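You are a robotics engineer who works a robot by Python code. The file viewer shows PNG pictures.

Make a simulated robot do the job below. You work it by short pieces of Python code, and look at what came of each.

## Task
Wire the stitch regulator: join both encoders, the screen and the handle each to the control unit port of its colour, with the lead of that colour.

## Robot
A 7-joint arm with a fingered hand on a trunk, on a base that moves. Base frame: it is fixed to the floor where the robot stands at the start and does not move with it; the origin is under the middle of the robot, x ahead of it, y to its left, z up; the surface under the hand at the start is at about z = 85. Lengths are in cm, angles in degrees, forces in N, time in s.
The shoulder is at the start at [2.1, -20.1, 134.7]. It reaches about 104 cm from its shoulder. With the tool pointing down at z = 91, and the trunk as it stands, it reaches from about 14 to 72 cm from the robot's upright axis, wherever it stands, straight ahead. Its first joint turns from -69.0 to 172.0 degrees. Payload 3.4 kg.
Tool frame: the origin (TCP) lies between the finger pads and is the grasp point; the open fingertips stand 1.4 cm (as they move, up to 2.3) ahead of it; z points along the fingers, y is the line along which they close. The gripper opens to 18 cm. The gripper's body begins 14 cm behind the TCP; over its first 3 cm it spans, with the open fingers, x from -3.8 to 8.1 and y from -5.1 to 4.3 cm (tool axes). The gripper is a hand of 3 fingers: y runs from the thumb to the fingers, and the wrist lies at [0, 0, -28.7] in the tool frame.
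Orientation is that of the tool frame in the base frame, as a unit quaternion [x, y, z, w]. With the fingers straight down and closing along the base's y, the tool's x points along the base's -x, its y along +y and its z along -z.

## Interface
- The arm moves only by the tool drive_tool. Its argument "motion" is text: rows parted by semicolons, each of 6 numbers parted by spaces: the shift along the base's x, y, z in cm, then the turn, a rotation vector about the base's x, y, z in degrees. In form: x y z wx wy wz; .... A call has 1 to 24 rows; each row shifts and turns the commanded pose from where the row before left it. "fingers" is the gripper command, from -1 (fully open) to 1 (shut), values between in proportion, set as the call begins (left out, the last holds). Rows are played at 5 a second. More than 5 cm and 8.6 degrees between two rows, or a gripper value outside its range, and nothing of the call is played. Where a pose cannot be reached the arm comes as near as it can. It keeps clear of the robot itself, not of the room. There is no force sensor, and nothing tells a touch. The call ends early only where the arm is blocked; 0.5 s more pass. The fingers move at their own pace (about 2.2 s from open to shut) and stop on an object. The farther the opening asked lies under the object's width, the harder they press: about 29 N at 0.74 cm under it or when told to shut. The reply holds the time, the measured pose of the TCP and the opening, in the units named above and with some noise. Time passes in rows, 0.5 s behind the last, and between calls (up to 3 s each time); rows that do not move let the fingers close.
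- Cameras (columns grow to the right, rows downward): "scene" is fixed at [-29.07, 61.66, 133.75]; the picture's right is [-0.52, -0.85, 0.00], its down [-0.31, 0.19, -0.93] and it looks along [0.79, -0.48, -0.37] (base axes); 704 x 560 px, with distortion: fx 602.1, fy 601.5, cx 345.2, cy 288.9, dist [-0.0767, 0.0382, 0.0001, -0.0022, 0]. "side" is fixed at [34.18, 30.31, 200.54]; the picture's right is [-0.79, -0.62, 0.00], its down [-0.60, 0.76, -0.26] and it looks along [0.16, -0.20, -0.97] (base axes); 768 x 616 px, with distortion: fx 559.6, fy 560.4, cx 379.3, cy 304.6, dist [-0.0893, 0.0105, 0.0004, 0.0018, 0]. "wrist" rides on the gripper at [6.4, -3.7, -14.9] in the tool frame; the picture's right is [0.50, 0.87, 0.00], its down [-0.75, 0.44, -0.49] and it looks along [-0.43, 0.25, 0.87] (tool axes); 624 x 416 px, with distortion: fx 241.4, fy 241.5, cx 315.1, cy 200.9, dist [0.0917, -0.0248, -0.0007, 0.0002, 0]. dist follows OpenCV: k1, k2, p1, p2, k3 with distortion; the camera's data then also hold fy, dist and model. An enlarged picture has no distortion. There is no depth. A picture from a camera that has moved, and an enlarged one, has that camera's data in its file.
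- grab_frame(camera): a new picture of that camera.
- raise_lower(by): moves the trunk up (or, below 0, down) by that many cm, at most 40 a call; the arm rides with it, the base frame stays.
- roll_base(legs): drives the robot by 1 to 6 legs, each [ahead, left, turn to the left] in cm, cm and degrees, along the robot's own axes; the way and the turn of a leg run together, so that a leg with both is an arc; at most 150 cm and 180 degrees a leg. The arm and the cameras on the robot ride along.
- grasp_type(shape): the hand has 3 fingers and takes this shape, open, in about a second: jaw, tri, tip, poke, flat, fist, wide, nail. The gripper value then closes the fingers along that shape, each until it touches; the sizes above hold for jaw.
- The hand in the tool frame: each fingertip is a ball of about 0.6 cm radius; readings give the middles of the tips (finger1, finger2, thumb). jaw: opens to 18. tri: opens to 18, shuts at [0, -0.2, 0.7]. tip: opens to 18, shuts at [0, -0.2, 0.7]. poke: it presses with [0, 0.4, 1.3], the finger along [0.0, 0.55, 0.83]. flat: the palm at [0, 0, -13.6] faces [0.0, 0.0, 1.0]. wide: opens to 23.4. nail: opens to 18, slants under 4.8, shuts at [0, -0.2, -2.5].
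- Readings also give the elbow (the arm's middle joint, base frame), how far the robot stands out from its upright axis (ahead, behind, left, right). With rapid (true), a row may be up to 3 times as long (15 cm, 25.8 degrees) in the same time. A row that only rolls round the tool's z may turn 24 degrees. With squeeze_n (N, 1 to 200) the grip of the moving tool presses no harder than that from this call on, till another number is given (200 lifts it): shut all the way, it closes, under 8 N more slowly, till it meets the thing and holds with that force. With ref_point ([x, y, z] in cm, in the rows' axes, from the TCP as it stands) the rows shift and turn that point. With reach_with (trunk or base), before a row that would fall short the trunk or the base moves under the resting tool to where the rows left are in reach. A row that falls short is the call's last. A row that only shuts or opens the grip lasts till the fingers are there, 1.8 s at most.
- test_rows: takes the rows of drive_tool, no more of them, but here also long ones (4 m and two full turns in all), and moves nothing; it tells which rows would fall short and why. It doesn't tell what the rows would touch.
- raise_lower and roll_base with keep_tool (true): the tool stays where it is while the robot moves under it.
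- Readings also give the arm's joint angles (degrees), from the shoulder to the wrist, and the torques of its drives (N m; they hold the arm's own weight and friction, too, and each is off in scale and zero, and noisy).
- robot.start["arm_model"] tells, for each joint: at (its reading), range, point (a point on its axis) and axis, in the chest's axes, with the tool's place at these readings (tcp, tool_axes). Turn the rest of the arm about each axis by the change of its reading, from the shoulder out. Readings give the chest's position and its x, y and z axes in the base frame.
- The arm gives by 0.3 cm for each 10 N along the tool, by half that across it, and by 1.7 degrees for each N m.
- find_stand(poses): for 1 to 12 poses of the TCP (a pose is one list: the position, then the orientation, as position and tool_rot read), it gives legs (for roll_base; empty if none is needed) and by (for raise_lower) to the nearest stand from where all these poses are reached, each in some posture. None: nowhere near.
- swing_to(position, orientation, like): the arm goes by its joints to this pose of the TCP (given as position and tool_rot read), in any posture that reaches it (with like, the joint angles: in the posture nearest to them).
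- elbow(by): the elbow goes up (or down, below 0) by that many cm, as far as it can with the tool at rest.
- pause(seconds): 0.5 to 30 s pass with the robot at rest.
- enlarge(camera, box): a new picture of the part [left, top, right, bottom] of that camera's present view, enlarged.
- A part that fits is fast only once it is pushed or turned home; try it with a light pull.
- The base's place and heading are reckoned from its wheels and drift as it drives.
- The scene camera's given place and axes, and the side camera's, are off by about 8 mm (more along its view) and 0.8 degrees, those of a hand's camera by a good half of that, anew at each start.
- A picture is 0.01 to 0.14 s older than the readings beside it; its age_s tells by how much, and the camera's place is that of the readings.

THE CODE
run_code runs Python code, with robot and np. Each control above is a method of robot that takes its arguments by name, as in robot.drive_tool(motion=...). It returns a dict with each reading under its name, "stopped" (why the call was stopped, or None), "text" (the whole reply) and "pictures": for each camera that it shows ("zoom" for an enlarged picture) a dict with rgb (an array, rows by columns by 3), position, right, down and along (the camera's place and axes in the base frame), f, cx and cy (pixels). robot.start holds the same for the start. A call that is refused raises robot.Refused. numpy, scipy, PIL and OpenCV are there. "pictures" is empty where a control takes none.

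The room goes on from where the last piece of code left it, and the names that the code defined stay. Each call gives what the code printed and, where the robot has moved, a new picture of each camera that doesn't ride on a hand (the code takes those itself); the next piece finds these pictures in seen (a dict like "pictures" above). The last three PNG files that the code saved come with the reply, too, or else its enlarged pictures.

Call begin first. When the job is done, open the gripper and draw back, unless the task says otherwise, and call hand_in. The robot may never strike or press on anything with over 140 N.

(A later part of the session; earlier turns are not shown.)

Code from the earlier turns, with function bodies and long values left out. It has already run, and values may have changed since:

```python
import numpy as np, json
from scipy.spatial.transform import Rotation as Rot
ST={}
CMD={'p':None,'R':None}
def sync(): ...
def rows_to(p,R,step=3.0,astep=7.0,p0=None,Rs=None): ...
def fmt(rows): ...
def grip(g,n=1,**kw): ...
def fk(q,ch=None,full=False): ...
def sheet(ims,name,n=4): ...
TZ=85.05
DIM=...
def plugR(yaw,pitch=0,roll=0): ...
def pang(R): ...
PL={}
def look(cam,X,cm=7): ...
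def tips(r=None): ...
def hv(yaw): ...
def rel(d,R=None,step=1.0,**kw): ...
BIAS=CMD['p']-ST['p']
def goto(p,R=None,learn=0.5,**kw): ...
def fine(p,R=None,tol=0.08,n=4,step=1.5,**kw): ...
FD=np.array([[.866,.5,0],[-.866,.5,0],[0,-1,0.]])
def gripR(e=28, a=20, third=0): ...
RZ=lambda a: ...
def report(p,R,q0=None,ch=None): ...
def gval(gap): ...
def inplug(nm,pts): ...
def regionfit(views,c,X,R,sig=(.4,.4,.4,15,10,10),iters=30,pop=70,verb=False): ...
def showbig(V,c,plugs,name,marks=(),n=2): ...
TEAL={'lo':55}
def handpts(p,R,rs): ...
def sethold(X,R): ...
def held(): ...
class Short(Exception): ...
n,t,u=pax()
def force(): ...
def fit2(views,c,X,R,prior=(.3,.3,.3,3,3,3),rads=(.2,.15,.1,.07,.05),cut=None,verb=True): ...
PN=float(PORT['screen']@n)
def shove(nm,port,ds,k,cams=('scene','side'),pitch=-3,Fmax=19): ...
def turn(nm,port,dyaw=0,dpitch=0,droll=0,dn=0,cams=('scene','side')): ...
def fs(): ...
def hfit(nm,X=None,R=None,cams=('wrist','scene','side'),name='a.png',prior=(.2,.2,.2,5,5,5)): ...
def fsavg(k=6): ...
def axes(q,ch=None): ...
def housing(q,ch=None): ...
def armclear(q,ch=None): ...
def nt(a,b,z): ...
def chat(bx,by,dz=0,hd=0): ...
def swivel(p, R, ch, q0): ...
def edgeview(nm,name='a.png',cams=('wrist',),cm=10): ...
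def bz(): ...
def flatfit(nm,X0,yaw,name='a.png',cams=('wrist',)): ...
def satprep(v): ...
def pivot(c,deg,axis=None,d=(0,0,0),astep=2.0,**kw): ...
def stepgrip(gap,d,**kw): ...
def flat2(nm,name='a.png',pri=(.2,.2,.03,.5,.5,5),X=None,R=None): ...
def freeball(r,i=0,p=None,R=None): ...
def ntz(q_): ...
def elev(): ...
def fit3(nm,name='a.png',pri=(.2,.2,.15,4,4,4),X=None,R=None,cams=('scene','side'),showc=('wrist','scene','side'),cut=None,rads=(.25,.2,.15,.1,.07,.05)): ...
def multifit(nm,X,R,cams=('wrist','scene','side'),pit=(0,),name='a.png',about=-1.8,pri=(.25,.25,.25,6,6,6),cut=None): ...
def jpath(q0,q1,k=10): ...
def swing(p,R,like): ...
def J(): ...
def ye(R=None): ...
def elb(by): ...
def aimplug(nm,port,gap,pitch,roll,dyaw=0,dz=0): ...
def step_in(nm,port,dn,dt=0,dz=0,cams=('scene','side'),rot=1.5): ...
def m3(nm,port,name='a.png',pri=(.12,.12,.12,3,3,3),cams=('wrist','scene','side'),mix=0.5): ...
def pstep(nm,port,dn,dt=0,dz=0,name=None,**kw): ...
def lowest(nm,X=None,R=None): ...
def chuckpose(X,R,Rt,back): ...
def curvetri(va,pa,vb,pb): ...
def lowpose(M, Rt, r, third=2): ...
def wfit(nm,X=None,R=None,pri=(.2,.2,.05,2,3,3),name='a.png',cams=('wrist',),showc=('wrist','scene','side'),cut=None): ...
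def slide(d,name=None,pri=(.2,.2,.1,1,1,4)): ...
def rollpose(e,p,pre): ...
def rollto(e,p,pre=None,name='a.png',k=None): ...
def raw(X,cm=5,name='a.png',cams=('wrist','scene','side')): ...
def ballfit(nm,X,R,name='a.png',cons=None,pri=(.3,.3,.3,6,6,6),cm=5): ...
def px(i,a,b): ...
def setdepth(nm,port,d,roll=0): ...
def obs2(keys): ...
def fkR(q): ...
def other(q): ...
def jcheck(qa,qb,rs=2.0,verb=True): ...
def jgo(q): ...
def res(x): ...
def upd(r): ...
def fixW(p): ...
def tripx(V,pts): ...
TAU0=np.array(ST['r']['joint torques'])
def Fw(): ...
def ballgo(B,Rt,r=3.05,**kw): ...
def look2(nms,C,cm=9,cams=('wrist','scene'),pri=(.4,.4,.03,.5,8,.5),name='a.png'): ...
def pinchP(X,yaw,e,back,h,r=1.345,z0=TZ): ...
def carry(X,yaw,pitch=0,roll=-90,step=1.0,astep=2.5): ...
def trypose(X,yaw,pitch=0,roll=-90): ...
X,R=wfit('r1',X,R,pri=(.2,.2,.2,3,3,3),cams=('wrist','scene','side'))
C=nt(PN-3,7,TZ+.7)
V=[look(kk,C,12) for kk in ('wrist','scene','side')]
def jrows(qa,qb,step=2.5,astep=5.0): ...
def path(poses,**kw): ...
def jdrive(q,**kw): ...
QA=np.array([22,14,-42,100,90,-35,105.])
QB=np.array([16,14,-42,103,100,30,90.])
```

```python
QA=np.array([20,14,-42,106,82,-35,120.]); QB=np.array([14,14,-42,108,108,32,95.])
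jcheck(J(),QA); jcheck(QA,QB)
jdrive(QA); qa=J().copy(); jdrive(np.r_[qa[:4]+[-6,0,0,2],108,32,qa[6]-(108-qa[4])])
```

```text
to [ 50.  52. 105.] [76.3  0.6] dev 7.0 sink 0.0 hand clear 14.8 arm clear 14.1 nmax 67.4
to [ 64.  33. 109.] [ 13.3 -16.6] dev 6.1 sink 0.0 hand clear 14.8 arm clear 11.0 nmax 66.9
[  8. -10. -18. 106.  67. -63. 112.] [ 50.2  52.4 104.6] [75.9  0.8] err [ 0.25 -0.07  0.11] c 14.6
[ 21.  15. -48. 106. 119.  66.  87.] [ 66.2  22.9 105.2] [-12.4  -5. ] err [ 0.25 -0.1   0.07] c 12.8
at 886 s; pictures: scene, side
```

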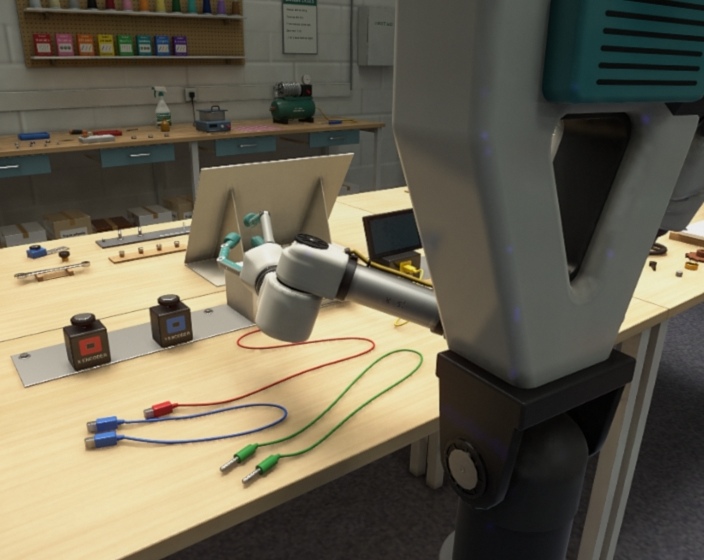

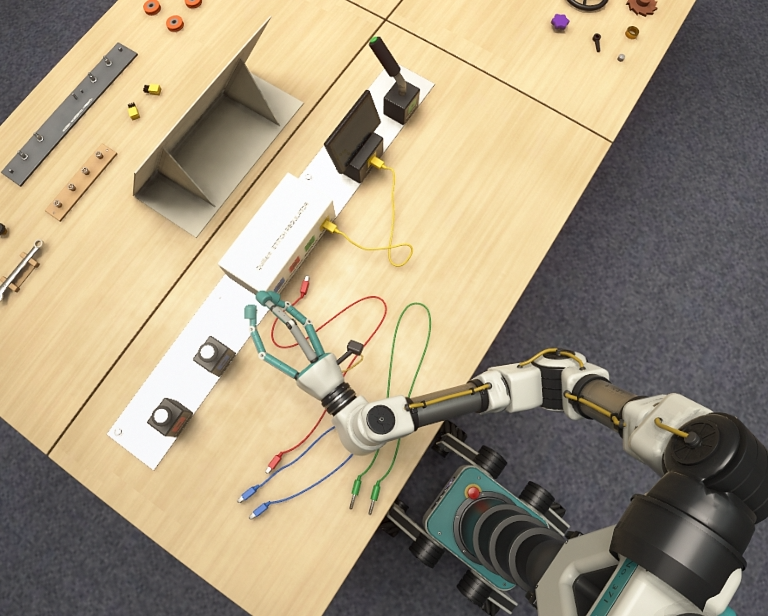

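```python
A,e1=tripx(V,[(383,178),(1180-768,262),(419,862-614)]); B,e2=tripx(V,[(243,268),(1088-768,304),(387,990-614)]); d=A-B; yaw=np.degrees(np.arctan2(d[1],d[0])); print(ntz(A),ntz(B),e1,e2,yaw)
X=B+hv(yaw)*3.71; X[2]=TZ+.785; R=plugR(yaw,0,-90)
X,R=fit2([satprep(v) for v in V[1:]],'r',X,R,prior=(.2,.2,.05,1,3,1),rads=(.2,.15,.1,.07,.05)); PL['r1']=(X,R); yaw=pang(R)[0]
for e_ in (35,45):
    P,Rt=pinchP(X,yaw,e_,3.55,.85,r=1.02); q=report(P,Rt); h=handpts(P,Rt,1.3); print('n clear',(PN-h[:,:3]@n-h[:,3]).round(1)); print(robot.test_rows(motion=fmt(rows_to(P+u*5,Rt,3,7)))['text'][:200])
```

```text
[-2.72  4.58 -8.53] [-4.49  9.14 -8.3 ] [0.13, 0.096, 0.074] [0.078, 0.028, 0.095] -63.78423949777888
X [68.491 11.754 85.906] ypr [-65.3  -2.4 -92.2] n [117, 111] rms 0.016
[ 39. -14. -20.  55. 127.  93.  85.] err 0.00 marg 9 elbow [ 26.  19. 108.] wrist [ 57.  37. 103.] cam [56.9 21.7 98.3]
n clear [ 4.9  7.7 11.3 10.6  2.8  2.2  1.3  5.2  3.5  4.   4.5  6.9 11.6  4.5]
every row is in reach
fingertips at the last pose, as now bent (base frame): [[65.3, 14.4, 90.6], [68.3, 15.7, 90.4], [67.5, 13.6, 92.8]]
[ 38. -13. -13.  61. 133.  93.  77.] err 0.00 marg 10 elbow [ 25.  18. 108.] wrist [ 58.  34. 107.] cam [57.8 19.6 99.9]
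n clear [ 5.   7.6 11.2 10.1  2.8  2.1  1.1  4.7  3.4  3.7  3.9  6.2 10.8  3.3]
every row is in reach
fingertips at the last pose, as now bent (base frame): [[65.4, 14.3, 90.6], [68.3, 15.7, 90.4], [67.6, 13.3, 92.5]]
at 886 s; pictures: scene, side
```

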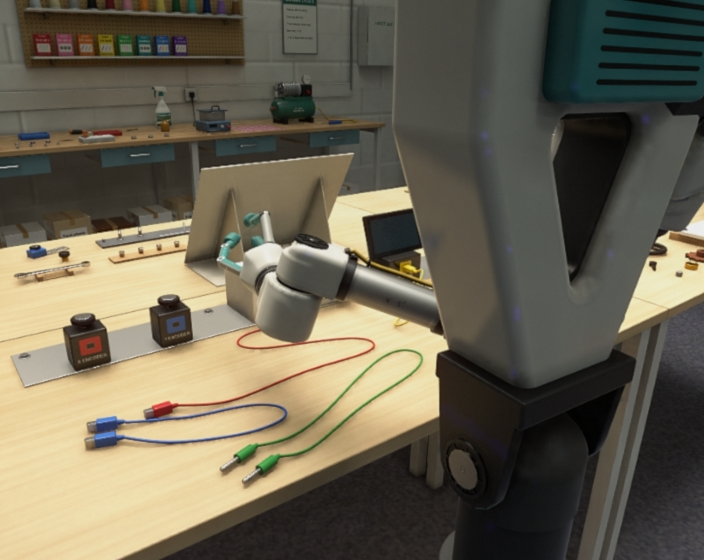

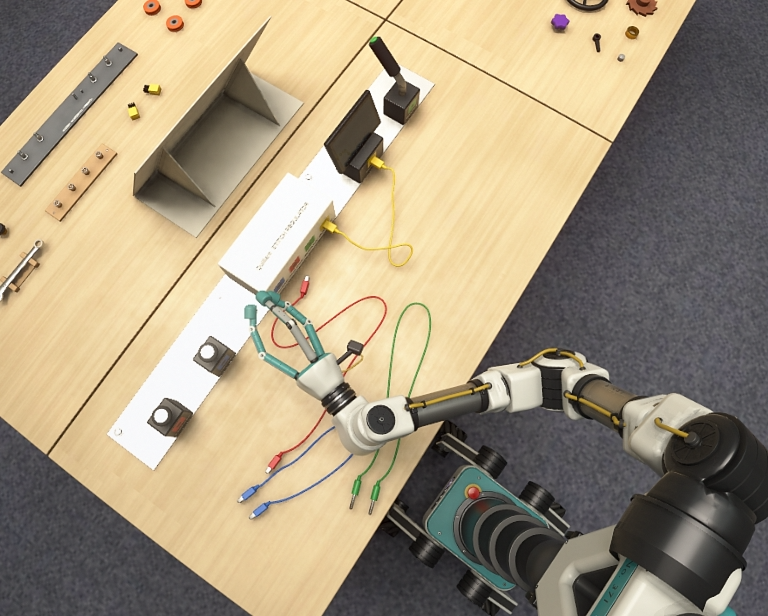

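```python
grip(gval(1.5),3,squeeze_n=20)
HY=-58; P,Rt=pinchP(X,HY,36,0,.95,r=1.05); P=P-hv(yaw)*3.65
goto(P+u*12-n*2,Rt,step=2.5,astep=5); goto(P+u*4,Rt,step=1.5); fine(P+u*2.0,n=1,step=.7); print(J(),fs())
X,R=wfit('r1',X,R,pri=(.2,.2,.1,1,3,1))
```

```text
gap 1.42 tips [[1.12, 0.71, 0.69], [-1.18, 0.64, 0.71], [0.01, -1.39, 0.71]] pos [np.float64(66.29730188292567), np.float64(23.034973731497914), np.float64(105.26218419034484)]
fine: err [ 0.166  0.136 -0.064] bias [-0.133 -0.145 -0.013] iters 0
[ 33.2 -11.  -21.5  70.2 129.5  92.9  73.6] r [1.45 1.34 1.39] s [-0.02  0.04  0.01] z [0.63 0.71 0.71] gap 1.42
front [-3.23  5.93  0.73] ypr [-66.2  -1.4 -90. ] n [76] | balls [[-3.57, -1.97, -1.23], [-3.82, -1.95, 1.2], [-2.51, -3.64, 0.21]] h [2.79 2.78 4.43]
at 893 s; pictures: scene, side, a.png
```

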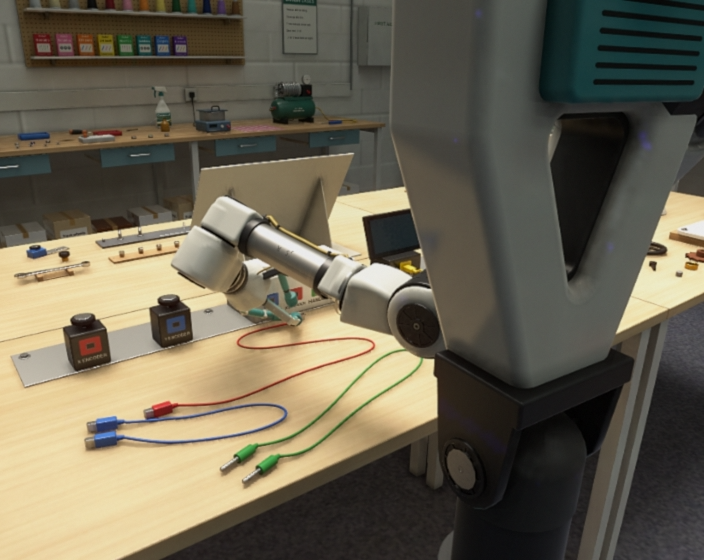

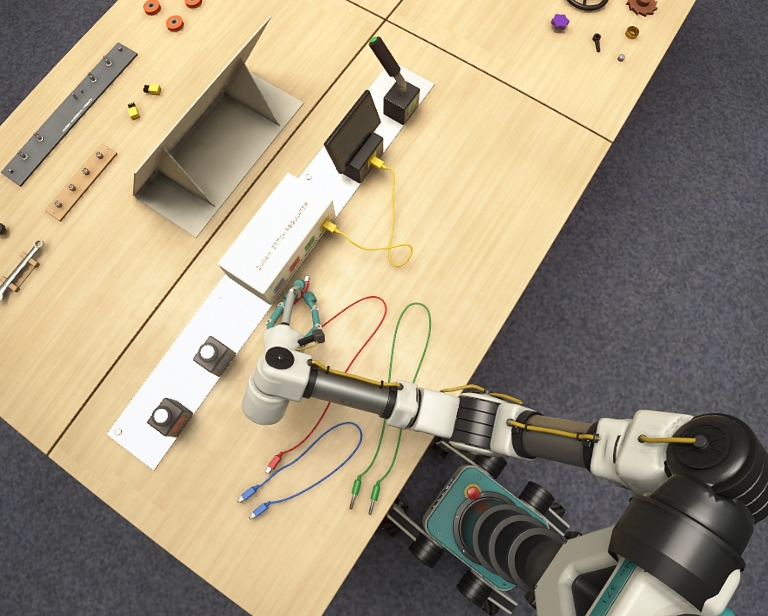

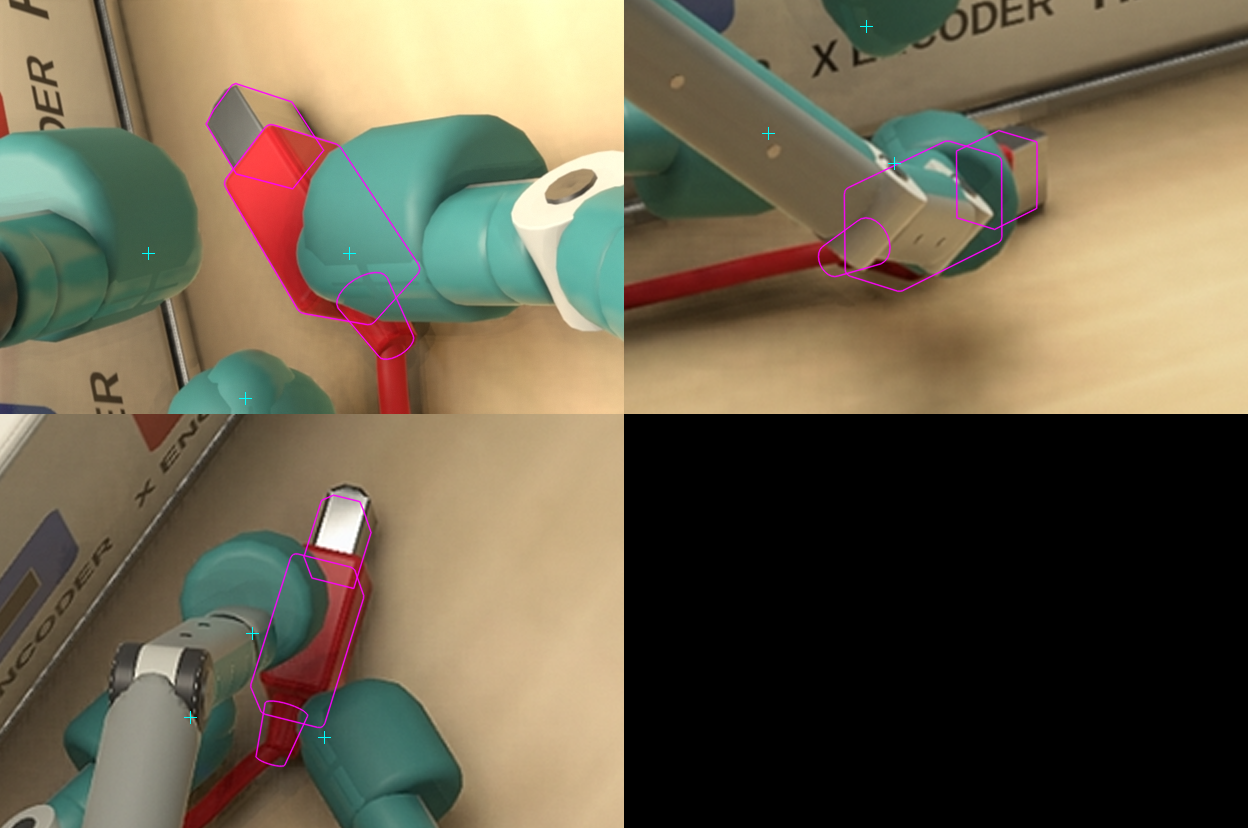

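```python
def probe_down(nmax=8,d=.08,thr=2.5):
    global TAU0
    rel(-u*d); rel(-u*d); TAU0=np.array(ST['r']['joint torques']); f0=[]
    for i in range(nmax):
        rel(-u*d); F=force(); print((tips()[:,2]-TZ).round(2),F,fs())
        if F[2]<-thr: break
rel(-u*1.0,step=.3); X,R=wfit('r1',X,R,pri=(.2,.2,.1,1,3,1),name=None)
rel(-u*.45,step=.2); probe_down()
X,R=wfit('r1',X,R,pri=(.2,.2,.1,1,3,1))
```

```text
front [-3.18  5.75  0.75] ypr [-66.6  -0.4 -89.8] n [74] | balls [[-3.87, -1.03, -1.28], [-4.14, -1.0, 1.15], [-2.79, -2.67, 0.18]] h [1.8  1.79 3.44]
[1.17 1.17 2.81] [-5.4  1.8  1.7] r [1.45 1.34 1.39] s [-0.02  0.04  0.01] z [0.63 0.71 0.71] gap 1.43
[1.15 1.15 2.79] [-3.5  1.4  1.2] r [1.45 1.34 1.39] s [-0.02  0.04  0.01] z [0.63 0.71 0.71] gap 1.43
[1.14 1.14 2.78] [ 2.   0.4 -2.2] r [1.45 1.34 1.39] s [-0.02  0.04  0.01] z [0.63 0.71 0.71] gap 1.43
[0.98 0.99 2.62] [ 1.   1.8 -0.6] r [1.45 1.35 1.39] s [-0.02  0.04  0.01] z [0.63 0.7  0.71] gap 1.43
[0.98 0.99 2.62] [-0.9  0.1  0.2] r [1.45 1.35 1.39] s [-0.02  0.04  0.01] z [0.63 0.7  0.71] gap 1.43
[0.68 0.69 2.32] [-3.6  1.5  1.8] r [1.45 1.35 1.39] s [-0.02  0.04  0.01] z [0.63 0.7  0.71] gap 1.43
[0.66 0.67 2.3 ] [ 0.8  1.3 -0.8] r [1.45 1.35 1.39] s [-0.02  0.04  0.01] z [0.63 0.7  0.71] gap 1.43
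[0.73 0.78 2.3 ] [-4.3  2.  -0.4] r [1.26 1.32 1.39] s [-0.09  0.19  0.01] z [0.73 0.7  0.71] gap 1.42
front [-3.16  5.65  0.87] ypr [-65.4   1.3 -89.5] n [70] | balls [[-3.79, 0.04, -1.18], [-4.09, 0.01, 1.19], [-2.78, -1.49, 0.11]] h [0.73 0.78 2.3 ]
at 901 s; pictures: scene, side, a.png
```

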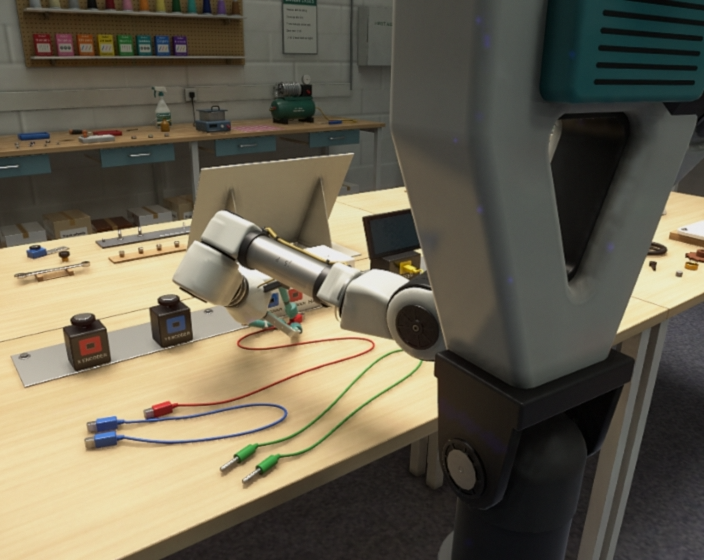

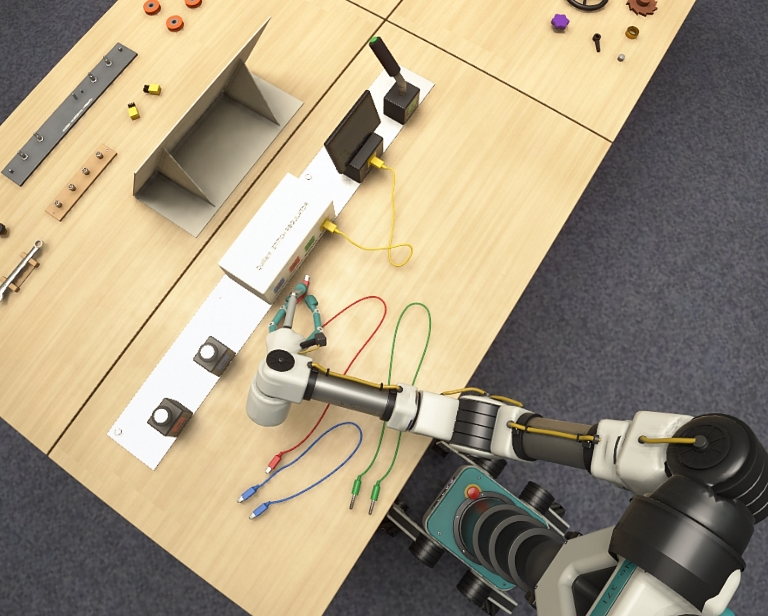

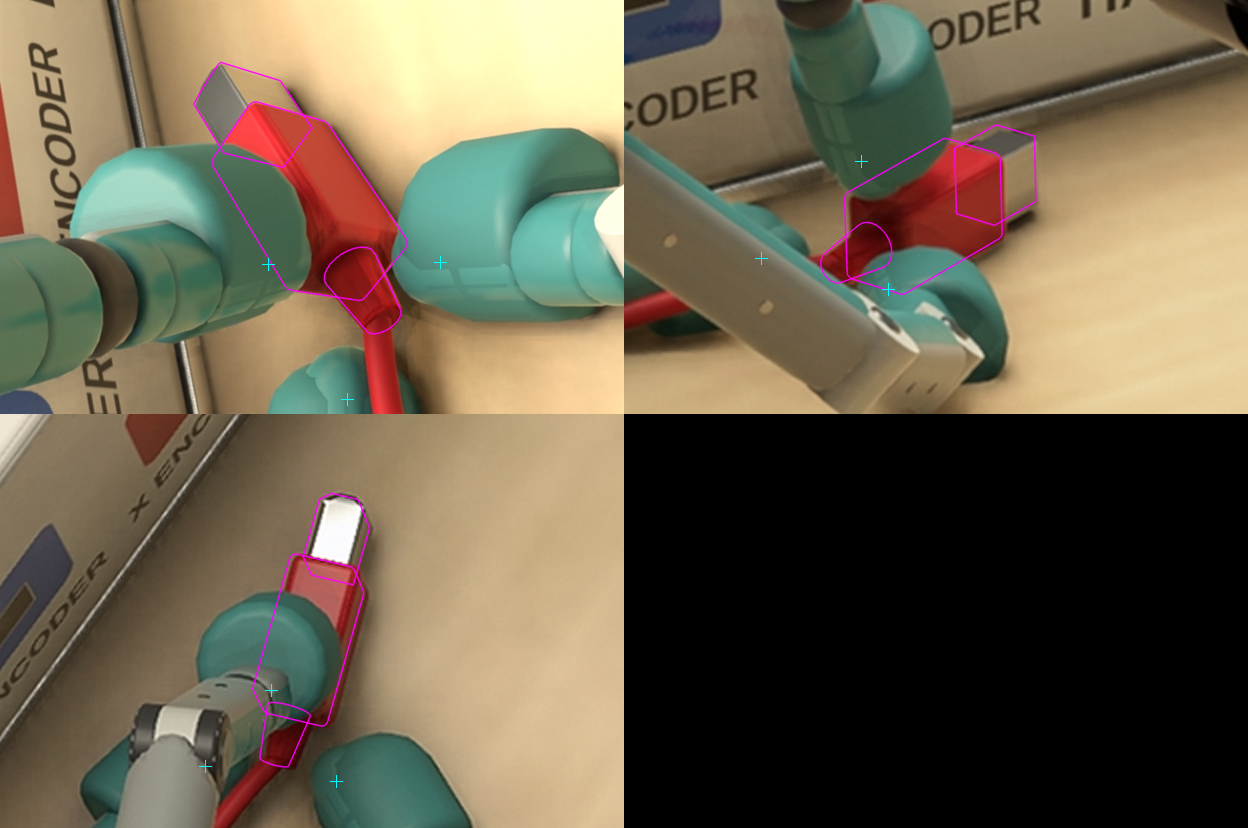

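```python
rel(u*.08+hv(-64)*.38,step=.12); X,R=wfit('r1',X,R,pri=(.2,.2,.1,1,3,1),name=None); print(fs())
stepgrip(0.45,-u*.05,squeeze_n=3); grip(gval(.45),3); print(fs())
X,R=wfit('r1',X,R,pri=(.2,.2,.1,3,3,3))
```

```text
front [-3.15  5.73  0.79] ypr [-64.4   1.1 -89.3] n [65] | balls [[-3.46, 0.06, -1.17], [-3.84, 0.18, 1.27], [-2.39, -1.54, 0.19]] h [0.65 0.55 2.29]
r [1.37 1.47 1.39] s [-0.05 -0.04  0.01] z [0.72 0.7  0.71] gap 1.48
r [0.92 0.91 0.93] s [0.13 0.08 0.01] z [0.81 0.73 0.73] gap 0.66 [-0.6  0.2 -1.8]
    balls n,t,z [[-5.04, 8.57, -8.65], [-3.63, 9.25, -8.47], [-4.02, 8.18, -7.4]]
gap 0.66 tips [[0.73, 0.57, 0.81], [-0.83, 0.39, 0.73], [0.01, -0.93, 0.73]] pos [np.float64(66.92730188292566), np.float64(15.084973731497914), np.float64(86.63218419034484)]
r [0.92 0.91 0.93] s [0.13 0.08 0.01] z [0.81 0.73 0.73] gap 0.66
front [-3.07  5.5   0.75] ypr [-64.2   1.3 -89.7] n [50] | balls [[-3.57, 0.02, -0.75], [-3.7, -0.16, 0.8], [-2.81, -1.21, 0.07]] h [0.65 0.83 1.9 ]
at 904 s; pictures: scene, side, a.png
```

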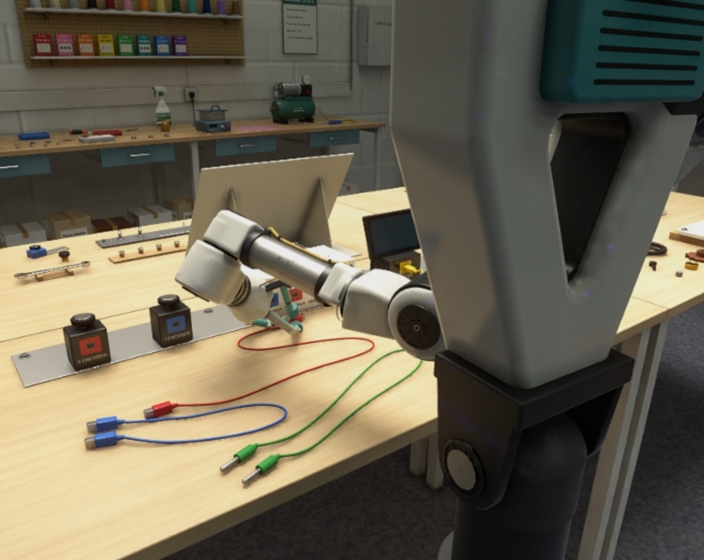

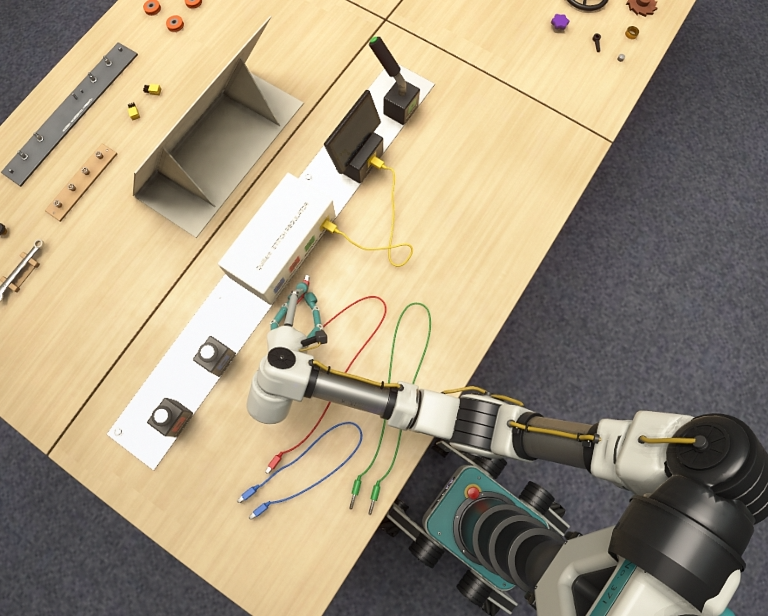

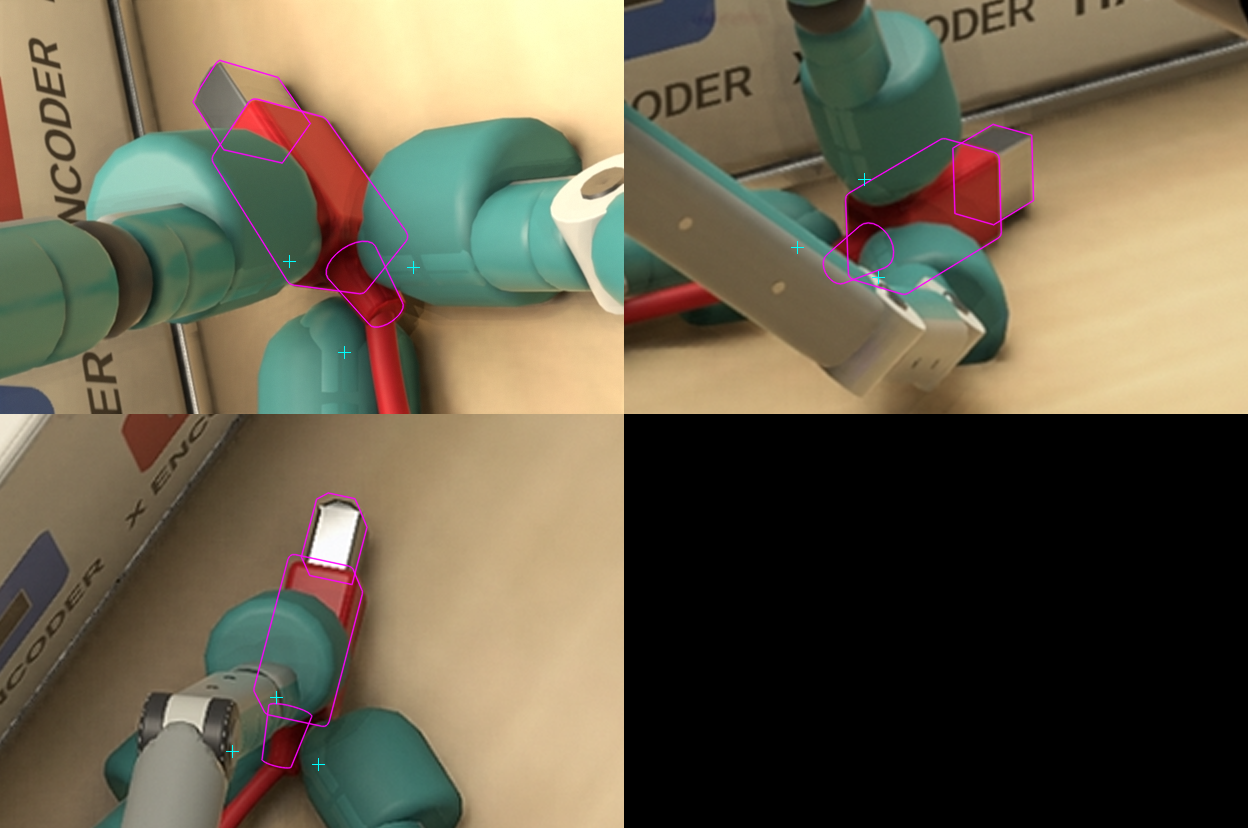

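```python
def wmulti(nm,X,R,pit=(0,),about=.8,name='a.png',cams=('wrist','side'),pri=(.2,.2,.2,4,4,4)):
    c=nm[0]; TEAL['lo']=74 if c=='g' else 55
    V={k_:satprep(look(k_,X-R.apply([1.3,0,0]),6)) for k_ in ('wrist','scene','side')}; best=None; ST['V']=[V[k_] for k_ in cams]
    lat=np.cross(u,R.apply([1,0,0])); lat/=np.linalg.norm(lat)
    for a in pit:
        R1=Rot.from_rotvec(-lat*a,degrees=True)*R; X1=X+R.apply([about,0,0])-R1.apply([about,0,0])
        X1,R1=fit2(ST['V'],c,X1,R1,prior=pri,rads=(.25,.2,.15,.1,.07,.05),verb=False); sc=sum(v['_E'][:,8].sum() for v in ST['V'] if len(v['_E']))
        if len(pit)>1: print('  ',a,pang(R1).round(1),round(sc))
        if best is None or sc>best[0]: best=(sc,X1,R1)
    X,R=best[1:]; PL[nm]=(X,R); print('front',ntz(X)+[0,0,9.3],'ypr',pang(R).round(1),'low %.2f'%lowest(nm),'balls',inplug(nm,tips()).round(2).tolist(),'toolz',R.inv().apply(ST['R'].apply([0,0,1])).round(2))
    if name: showbig([V[k_] for k_ in ('wrist','scene','side')],c,[(X,R)],name,marks=tips())
    return X,R
rel(u*.6,step=.1); print(fs()); X,R=wmulti('r1',X,R,pit=(0,-6,-12),about=0,name=None)
rel(u*.6,step=.1); print(fs()); X,R=wmulti('r1',X,R,pit=(0,-6,-12),about=.8)
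```

```text
r [0.67 0.75 0.6 ] s [-0.03  0.1   0.03] z [0.62 0.58 0.67] gap 0.53
   0 [-60.7  -0.4 -90.8] 88
   -6 [-60.7  -0.6 -90.7] 88
   -12 [-60.5  -0.7 -90.7] 89
front [-2.91  5.62  0.78] ypr [-60.5  -0.7 -90.7] low -0.01 balls [[-3.58, -0.51, -0.62], [-3.67, -0.56, 0.68], [-3.04, -1.23, -0.03]] toolz [0.81 0.58 0.04]
r [0.79 0.82 0.83] s [ 0.06 -0.07 -0.02] z [0.72 0.67 0.75] gap 0.46
   0 [-59.8  -2.  -82.7] 75
   -6 [-59.4  -2.5 -81.2] 69
   -12 [-59.3  -2.4 -81.2] 68
front [-2.87  5.6   0.95] ypr [-59.8  -2.  -82.7] low 0.11 balls [[-3.54, -1.14, -0.44], [-3.64, -0.98, 0.88], [-2.82, -2.08, 0.39]] toolz [ 0.83  0.56 -0.05]
at 908 s; pictures: scene, side, a.png
```

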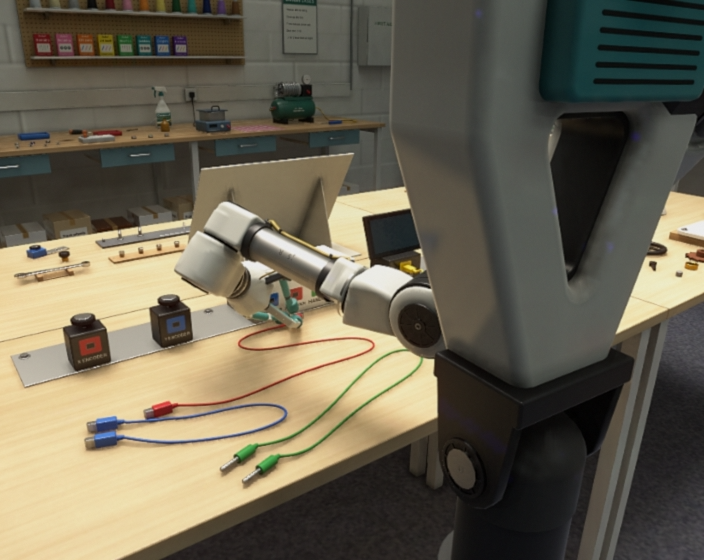

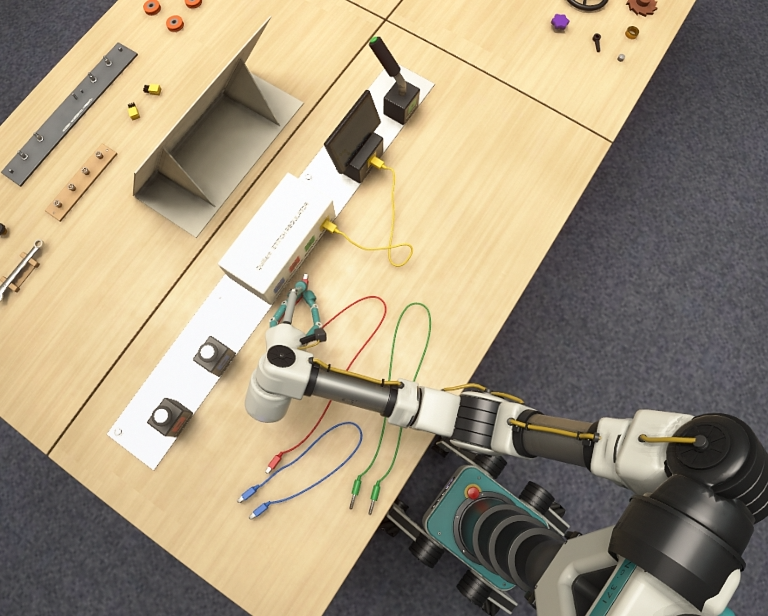

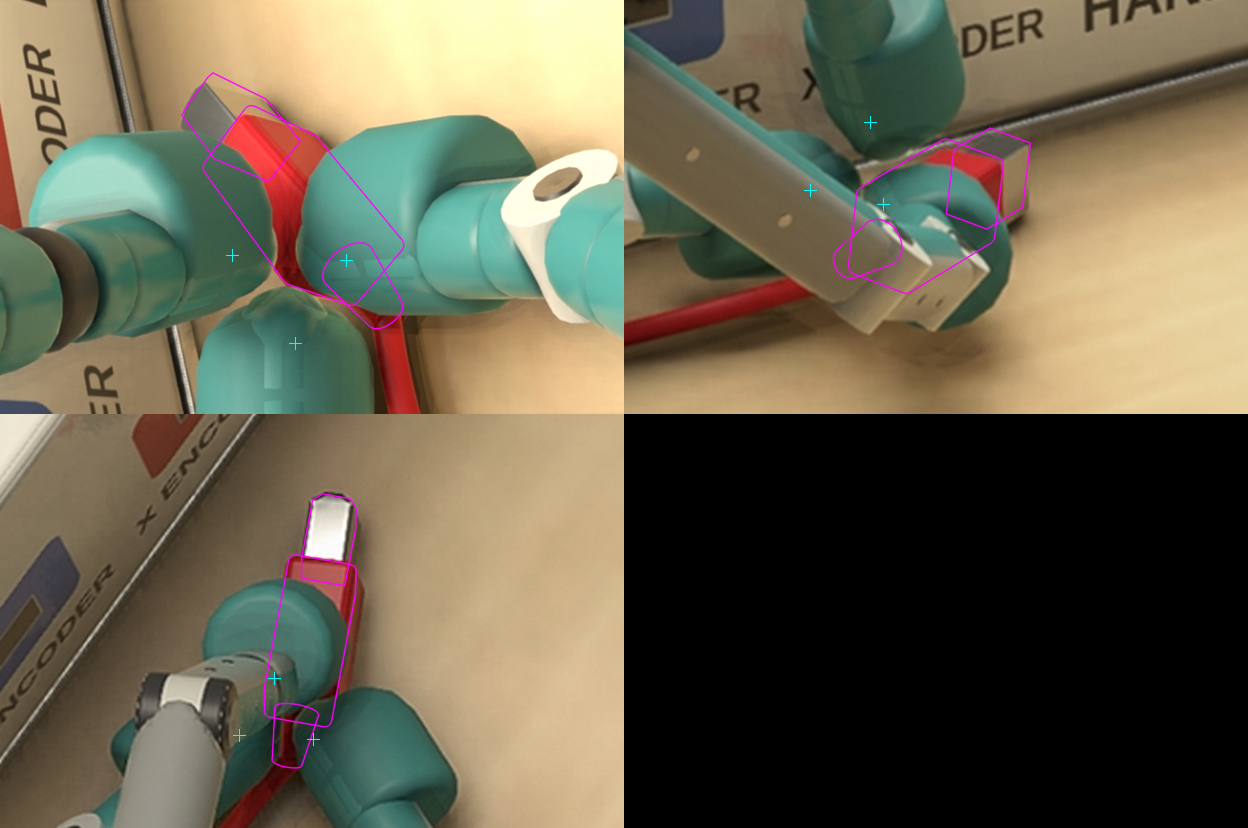

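```python
grip(gval(1.3),3,squeeze_n=10); R=plugR(-60.5,0,-90); X[2]=TZ+.785
X,R=wfit('r1',X,R,pri=(.2,.2,.05,1,3,1),name=None)
P,Rt=pinchP(X,-58,33,0,.92,r=1.25); P=P-hv(pang(R)[0])*3.75
goto(P,Rt,step=.2,astep=1); X,R=wfit('r1',X,R,pri=(.2,.2,.05,1,3,1),name=None)
c=X+R.apply([.3,0,0])
pivot(c,28,axis=u,d=-n*.3,astep=2.5); X=X-n*.3; R=RZ(24)*R
X,R=wfit('r1',X,R,pri=(.4,.4,.05,1,8,1),cams=('wrist','side'))
```

```text
gap 1.34 tips [[1.12, 0.64, 0.68], [-1.14, 0.58, 0.74], [0.07, -1.33, 0.67]] pos [np.float64(67.01730188292566), np.float64(14.984973731497915), np.float64(87.97218419034485)]
front [-2.71  5.55  0.82] ypr [-59.7   0.8 -89.7] n [56] | balls [[-3.72, -1.25, -1.17], [-3.71, -1.24, 1.09], [-2.58, -2.82, -0.07]] h [2.01 2.01 3.6 ]
front [-2.78  5.49  0.83] ypr [-59.6   0.9 -90. ] n [51] | balls [[-3.9, -0.21, -1.04], [-3.88, -0.22, 1.22], [-2.82, -1.84, 0.04]] h [0.98 0.99 2.62]
front [-3.53  5.6   0.8 ] ypr [-34.9   1.8 -84.8] n [58, 35] | balls [[-3.48, -0.37, -1.25], [-3.59, -0.18, 1.0], [-2.45, -1.88, 0.03]] h [0.94 0.96 2.6 ]
at 913 s; pictures: scene, side, a.png
```

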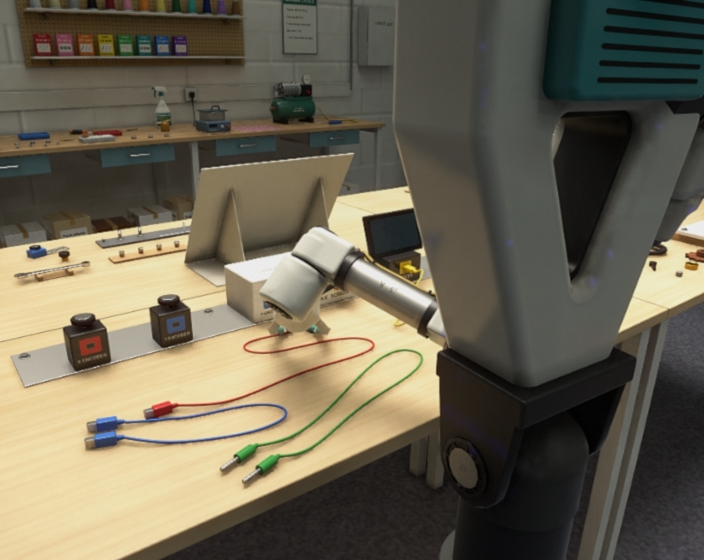

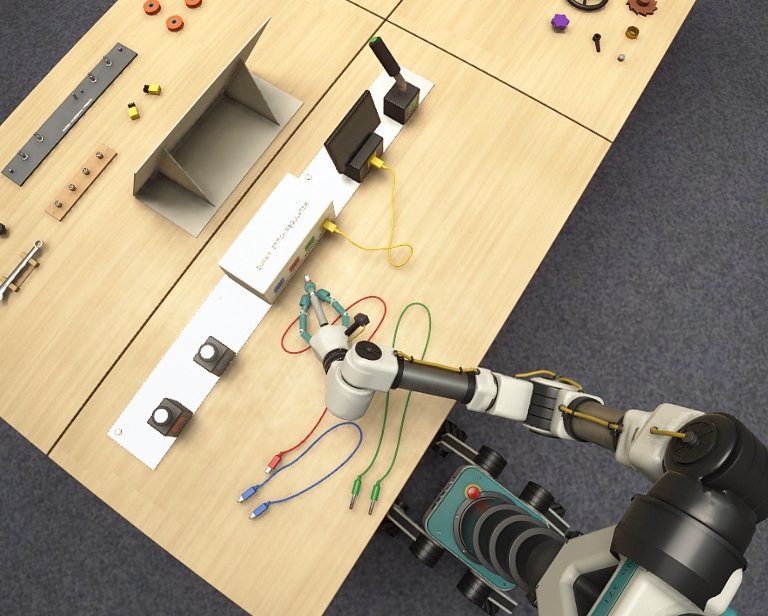

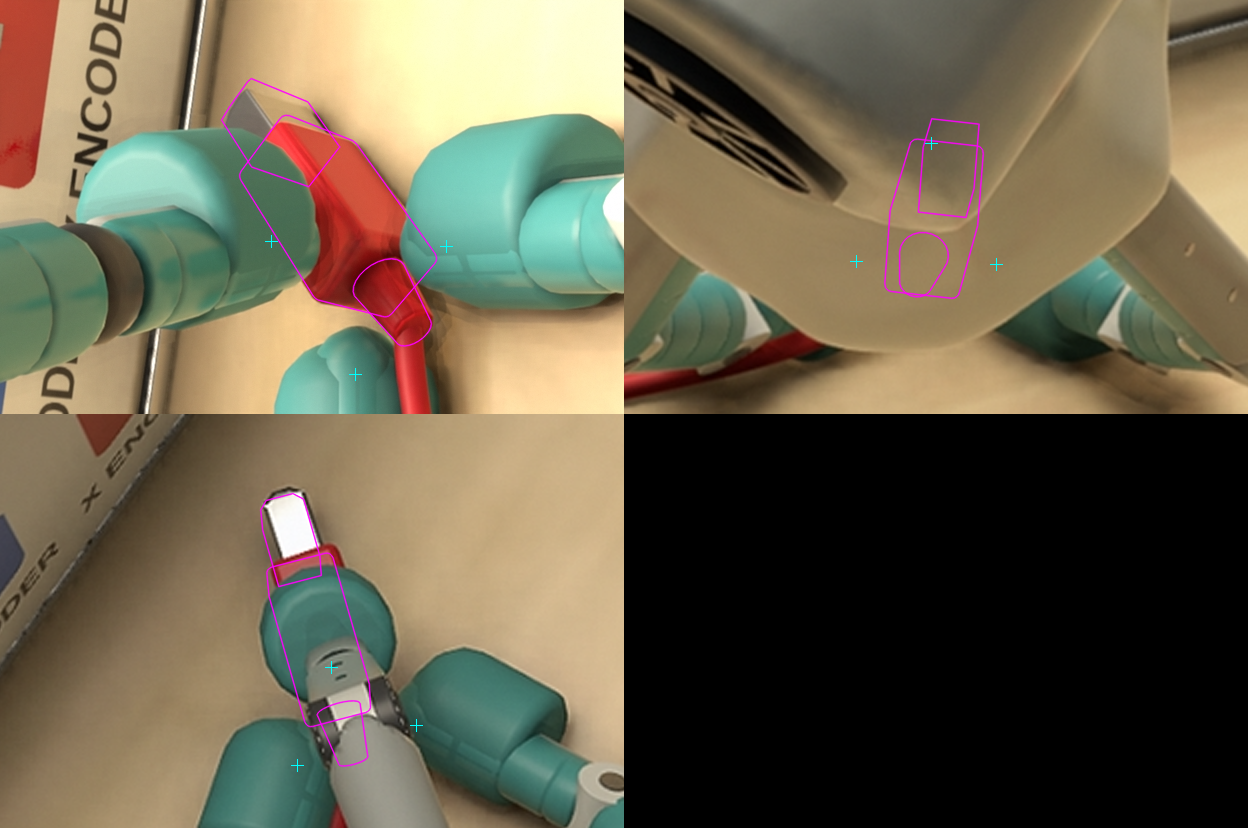

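```python
stepgrip(2.1,u*.3,squeeze_n=10)
R=plugR(pang(R)[0],0,-90); X[2]=TZ+.8; X,R=wfit('r1',X,R,pri=(.2,.2,.05,1,3,1),name=None)
yaw=pang(R)[0]; P,Rt=pinchP(X,yaw,34,1.9,1.12,r=1.2); goto(P,Rt,step=.3,astep=1)
X,R=wfit('r1',X,R,pri=(.2,.2,.05,1,3,1),name=None)
grip(gval(1.0),6,squeeze_n=5); print(fs())
X,R=wfit('r1',X,R,pri=(.15,.15,.1,2,2,2),name=None); sethold(X,R)
rel(u*1.2,step=.2); X,R=held(); X,R=wfit('r1',X,R,pri=(.15,.15,.15,3,3,3)); sethold(X,R); print(fs())
```

```text
r [1.59 1.7  1.72] s [0.07 0.04 0.04] z [0.65 0.67 0.72] gap 2.12 [-22.7  -5.3   7. ]
    balls n,t,z [[-7.12, 6.65, -8.23], [-5.47, 8.95, -8.2], [-5.18, 6.88, -6.11]]
front [-3.65  5.55  0.81] ypr [-36.7   0.8 -88.6] n [72] | balls [[-3.32, -0.35, -1.48], [-3.62, -0.31, 1.33], [-1.99, -2.41, 0.03]] h [1.07 1.1  3.19]
front [-3.63  5.33  0.69] ypr [-45.4  -6.2 -89.1] n [39] | balls [[-2.1, -0.03, -1.46], [-2.6, 0.12, 1.4], [-1.03, -2.22, 0.09]] h [0.92 0.87 3.  ]
gap 1.02 tips [[0.99, 0.56, 0.68], [-1.06, 0.57, 0.67], [0.04, -1.26, 0.7]] pos [np.float64(66.42730188292566), np.float64(12.864973731497914), np.float64(87.07218419034484)]
r [1.14 1.2  1.26] s [-0.01  0.04  0.04] z [0.68 0.67 0.7 ] gap 1.02
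front [-3.46  5.05  0.64] ypr [-44.9 -11.7 -92.6] n [23] | balls [[-2.32, -0.02, -1.02], [-2.62, -0.05, 1.0], [-1.75, -1.71, -0.01]] h [1.18 1.17 2.67]
front [-3.67  5.01  1.97] ypr [-49.2  -7.5 -95.4] n [25] | balls [[-2.18, 0.07, -1.12], [-2.63, -0.06, 0.88], [-1.57, -1.62, -0.12]] h [2.3  2.29 3.79]
r [1.14 1.2  1.26] s [-0.01  0.04  0.04] z [0.68 0.67 0.7 ] gap 1.02
at 919 s; pictures: scene, side, a.png
```

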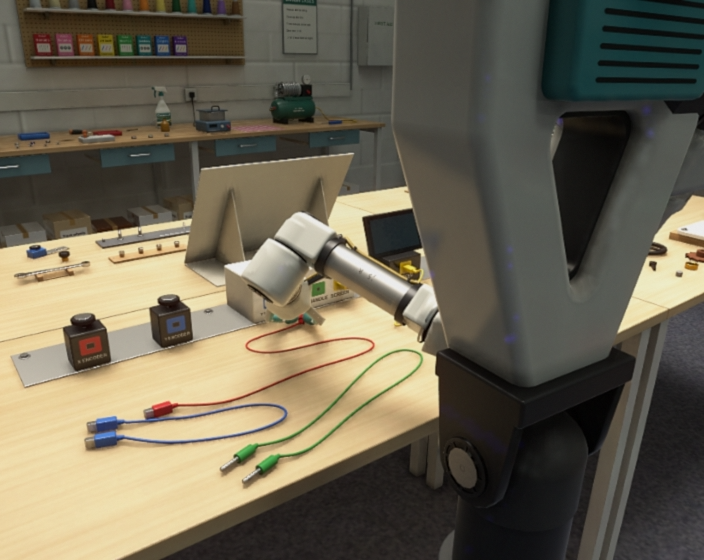

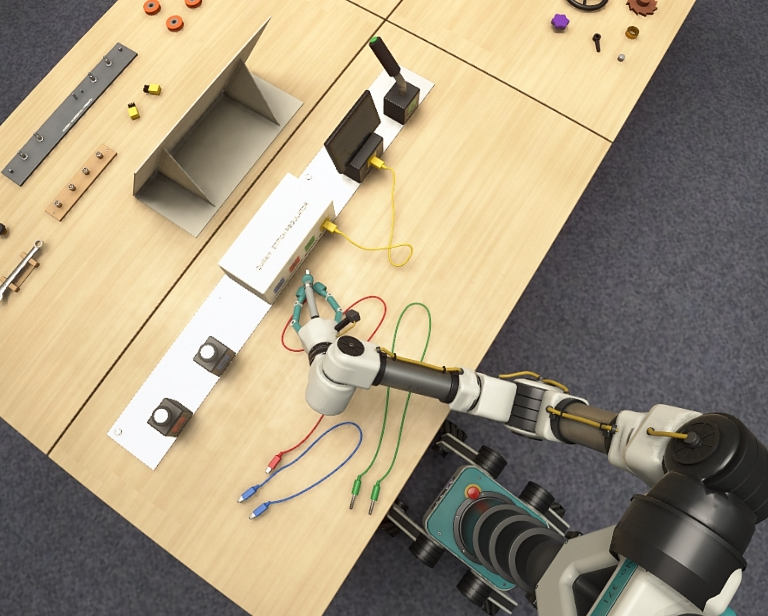

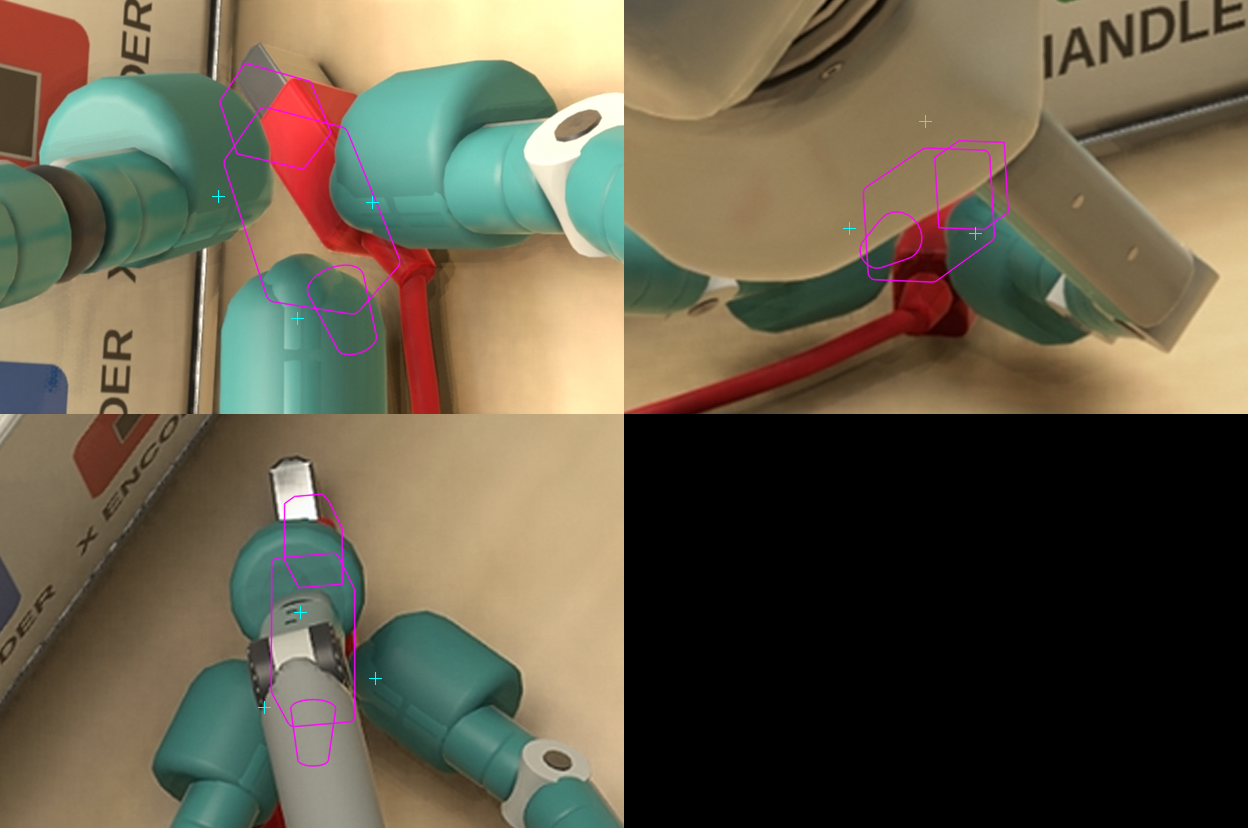

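```python
stepgrip(2.2,u*1.5,squeeze_n=10)
def relocate(nm,X,yaw,roll=-90,z0=TZ,cams=('wrist','side'),sig=(.6,.6,.02,.5,10,.5),name='a.png',fin=('wrist',)):
    c=nm[0]; X=np.array(X,float); X[2]=z0+(DIM[c]['W'] if roll else DIM[c]['T'])/2; R=plugR(yaw,0,roll); TEAL['lo']=74 if c=='g' else 55
    V=[look(k_,X-R.apply([1.0,0,0]),8) for k_ in cams]; V=[v for v in V if v is not None]
    if not roll: sig=(sig[0],sig[1],sig[2],sig[3],sig[5],sig[4])
    X,R=regionfit(V,c,X,R,sig,iters=16,pop=60)
    return wfit(nm,X,R,pri=(.2,.2,.05,1,3,1) if roll else (.2,.2,.05,1,1,3),name=name,cams=fin)
X,R=relocate('r1',X+hv(-42)*1.2,-42)
```

```text
r [1.73 1.75 1.88] s [ 0.04 -0.07  0.08] z [0.74 0.71 0.65] gap 2.16 [-13.   -2.8   3.7]
    balls n,t,z [[-6.24, 5.66, -5.75], [-4.3, 7.9, -5.76], [-4.19, 5.71, -3.4]]
front [-2.8   4.36  0.83] ypr [-42.3   1.  -90. ] n [73] | balls [[-3.25, -2.77, -1.65], [-3.57, -2.77, 1.3], [-1.85, -5.1, -0.11]] h [3.55 3.54 5.9 ]
at 920 s; pictures: scene, side, a.png
```

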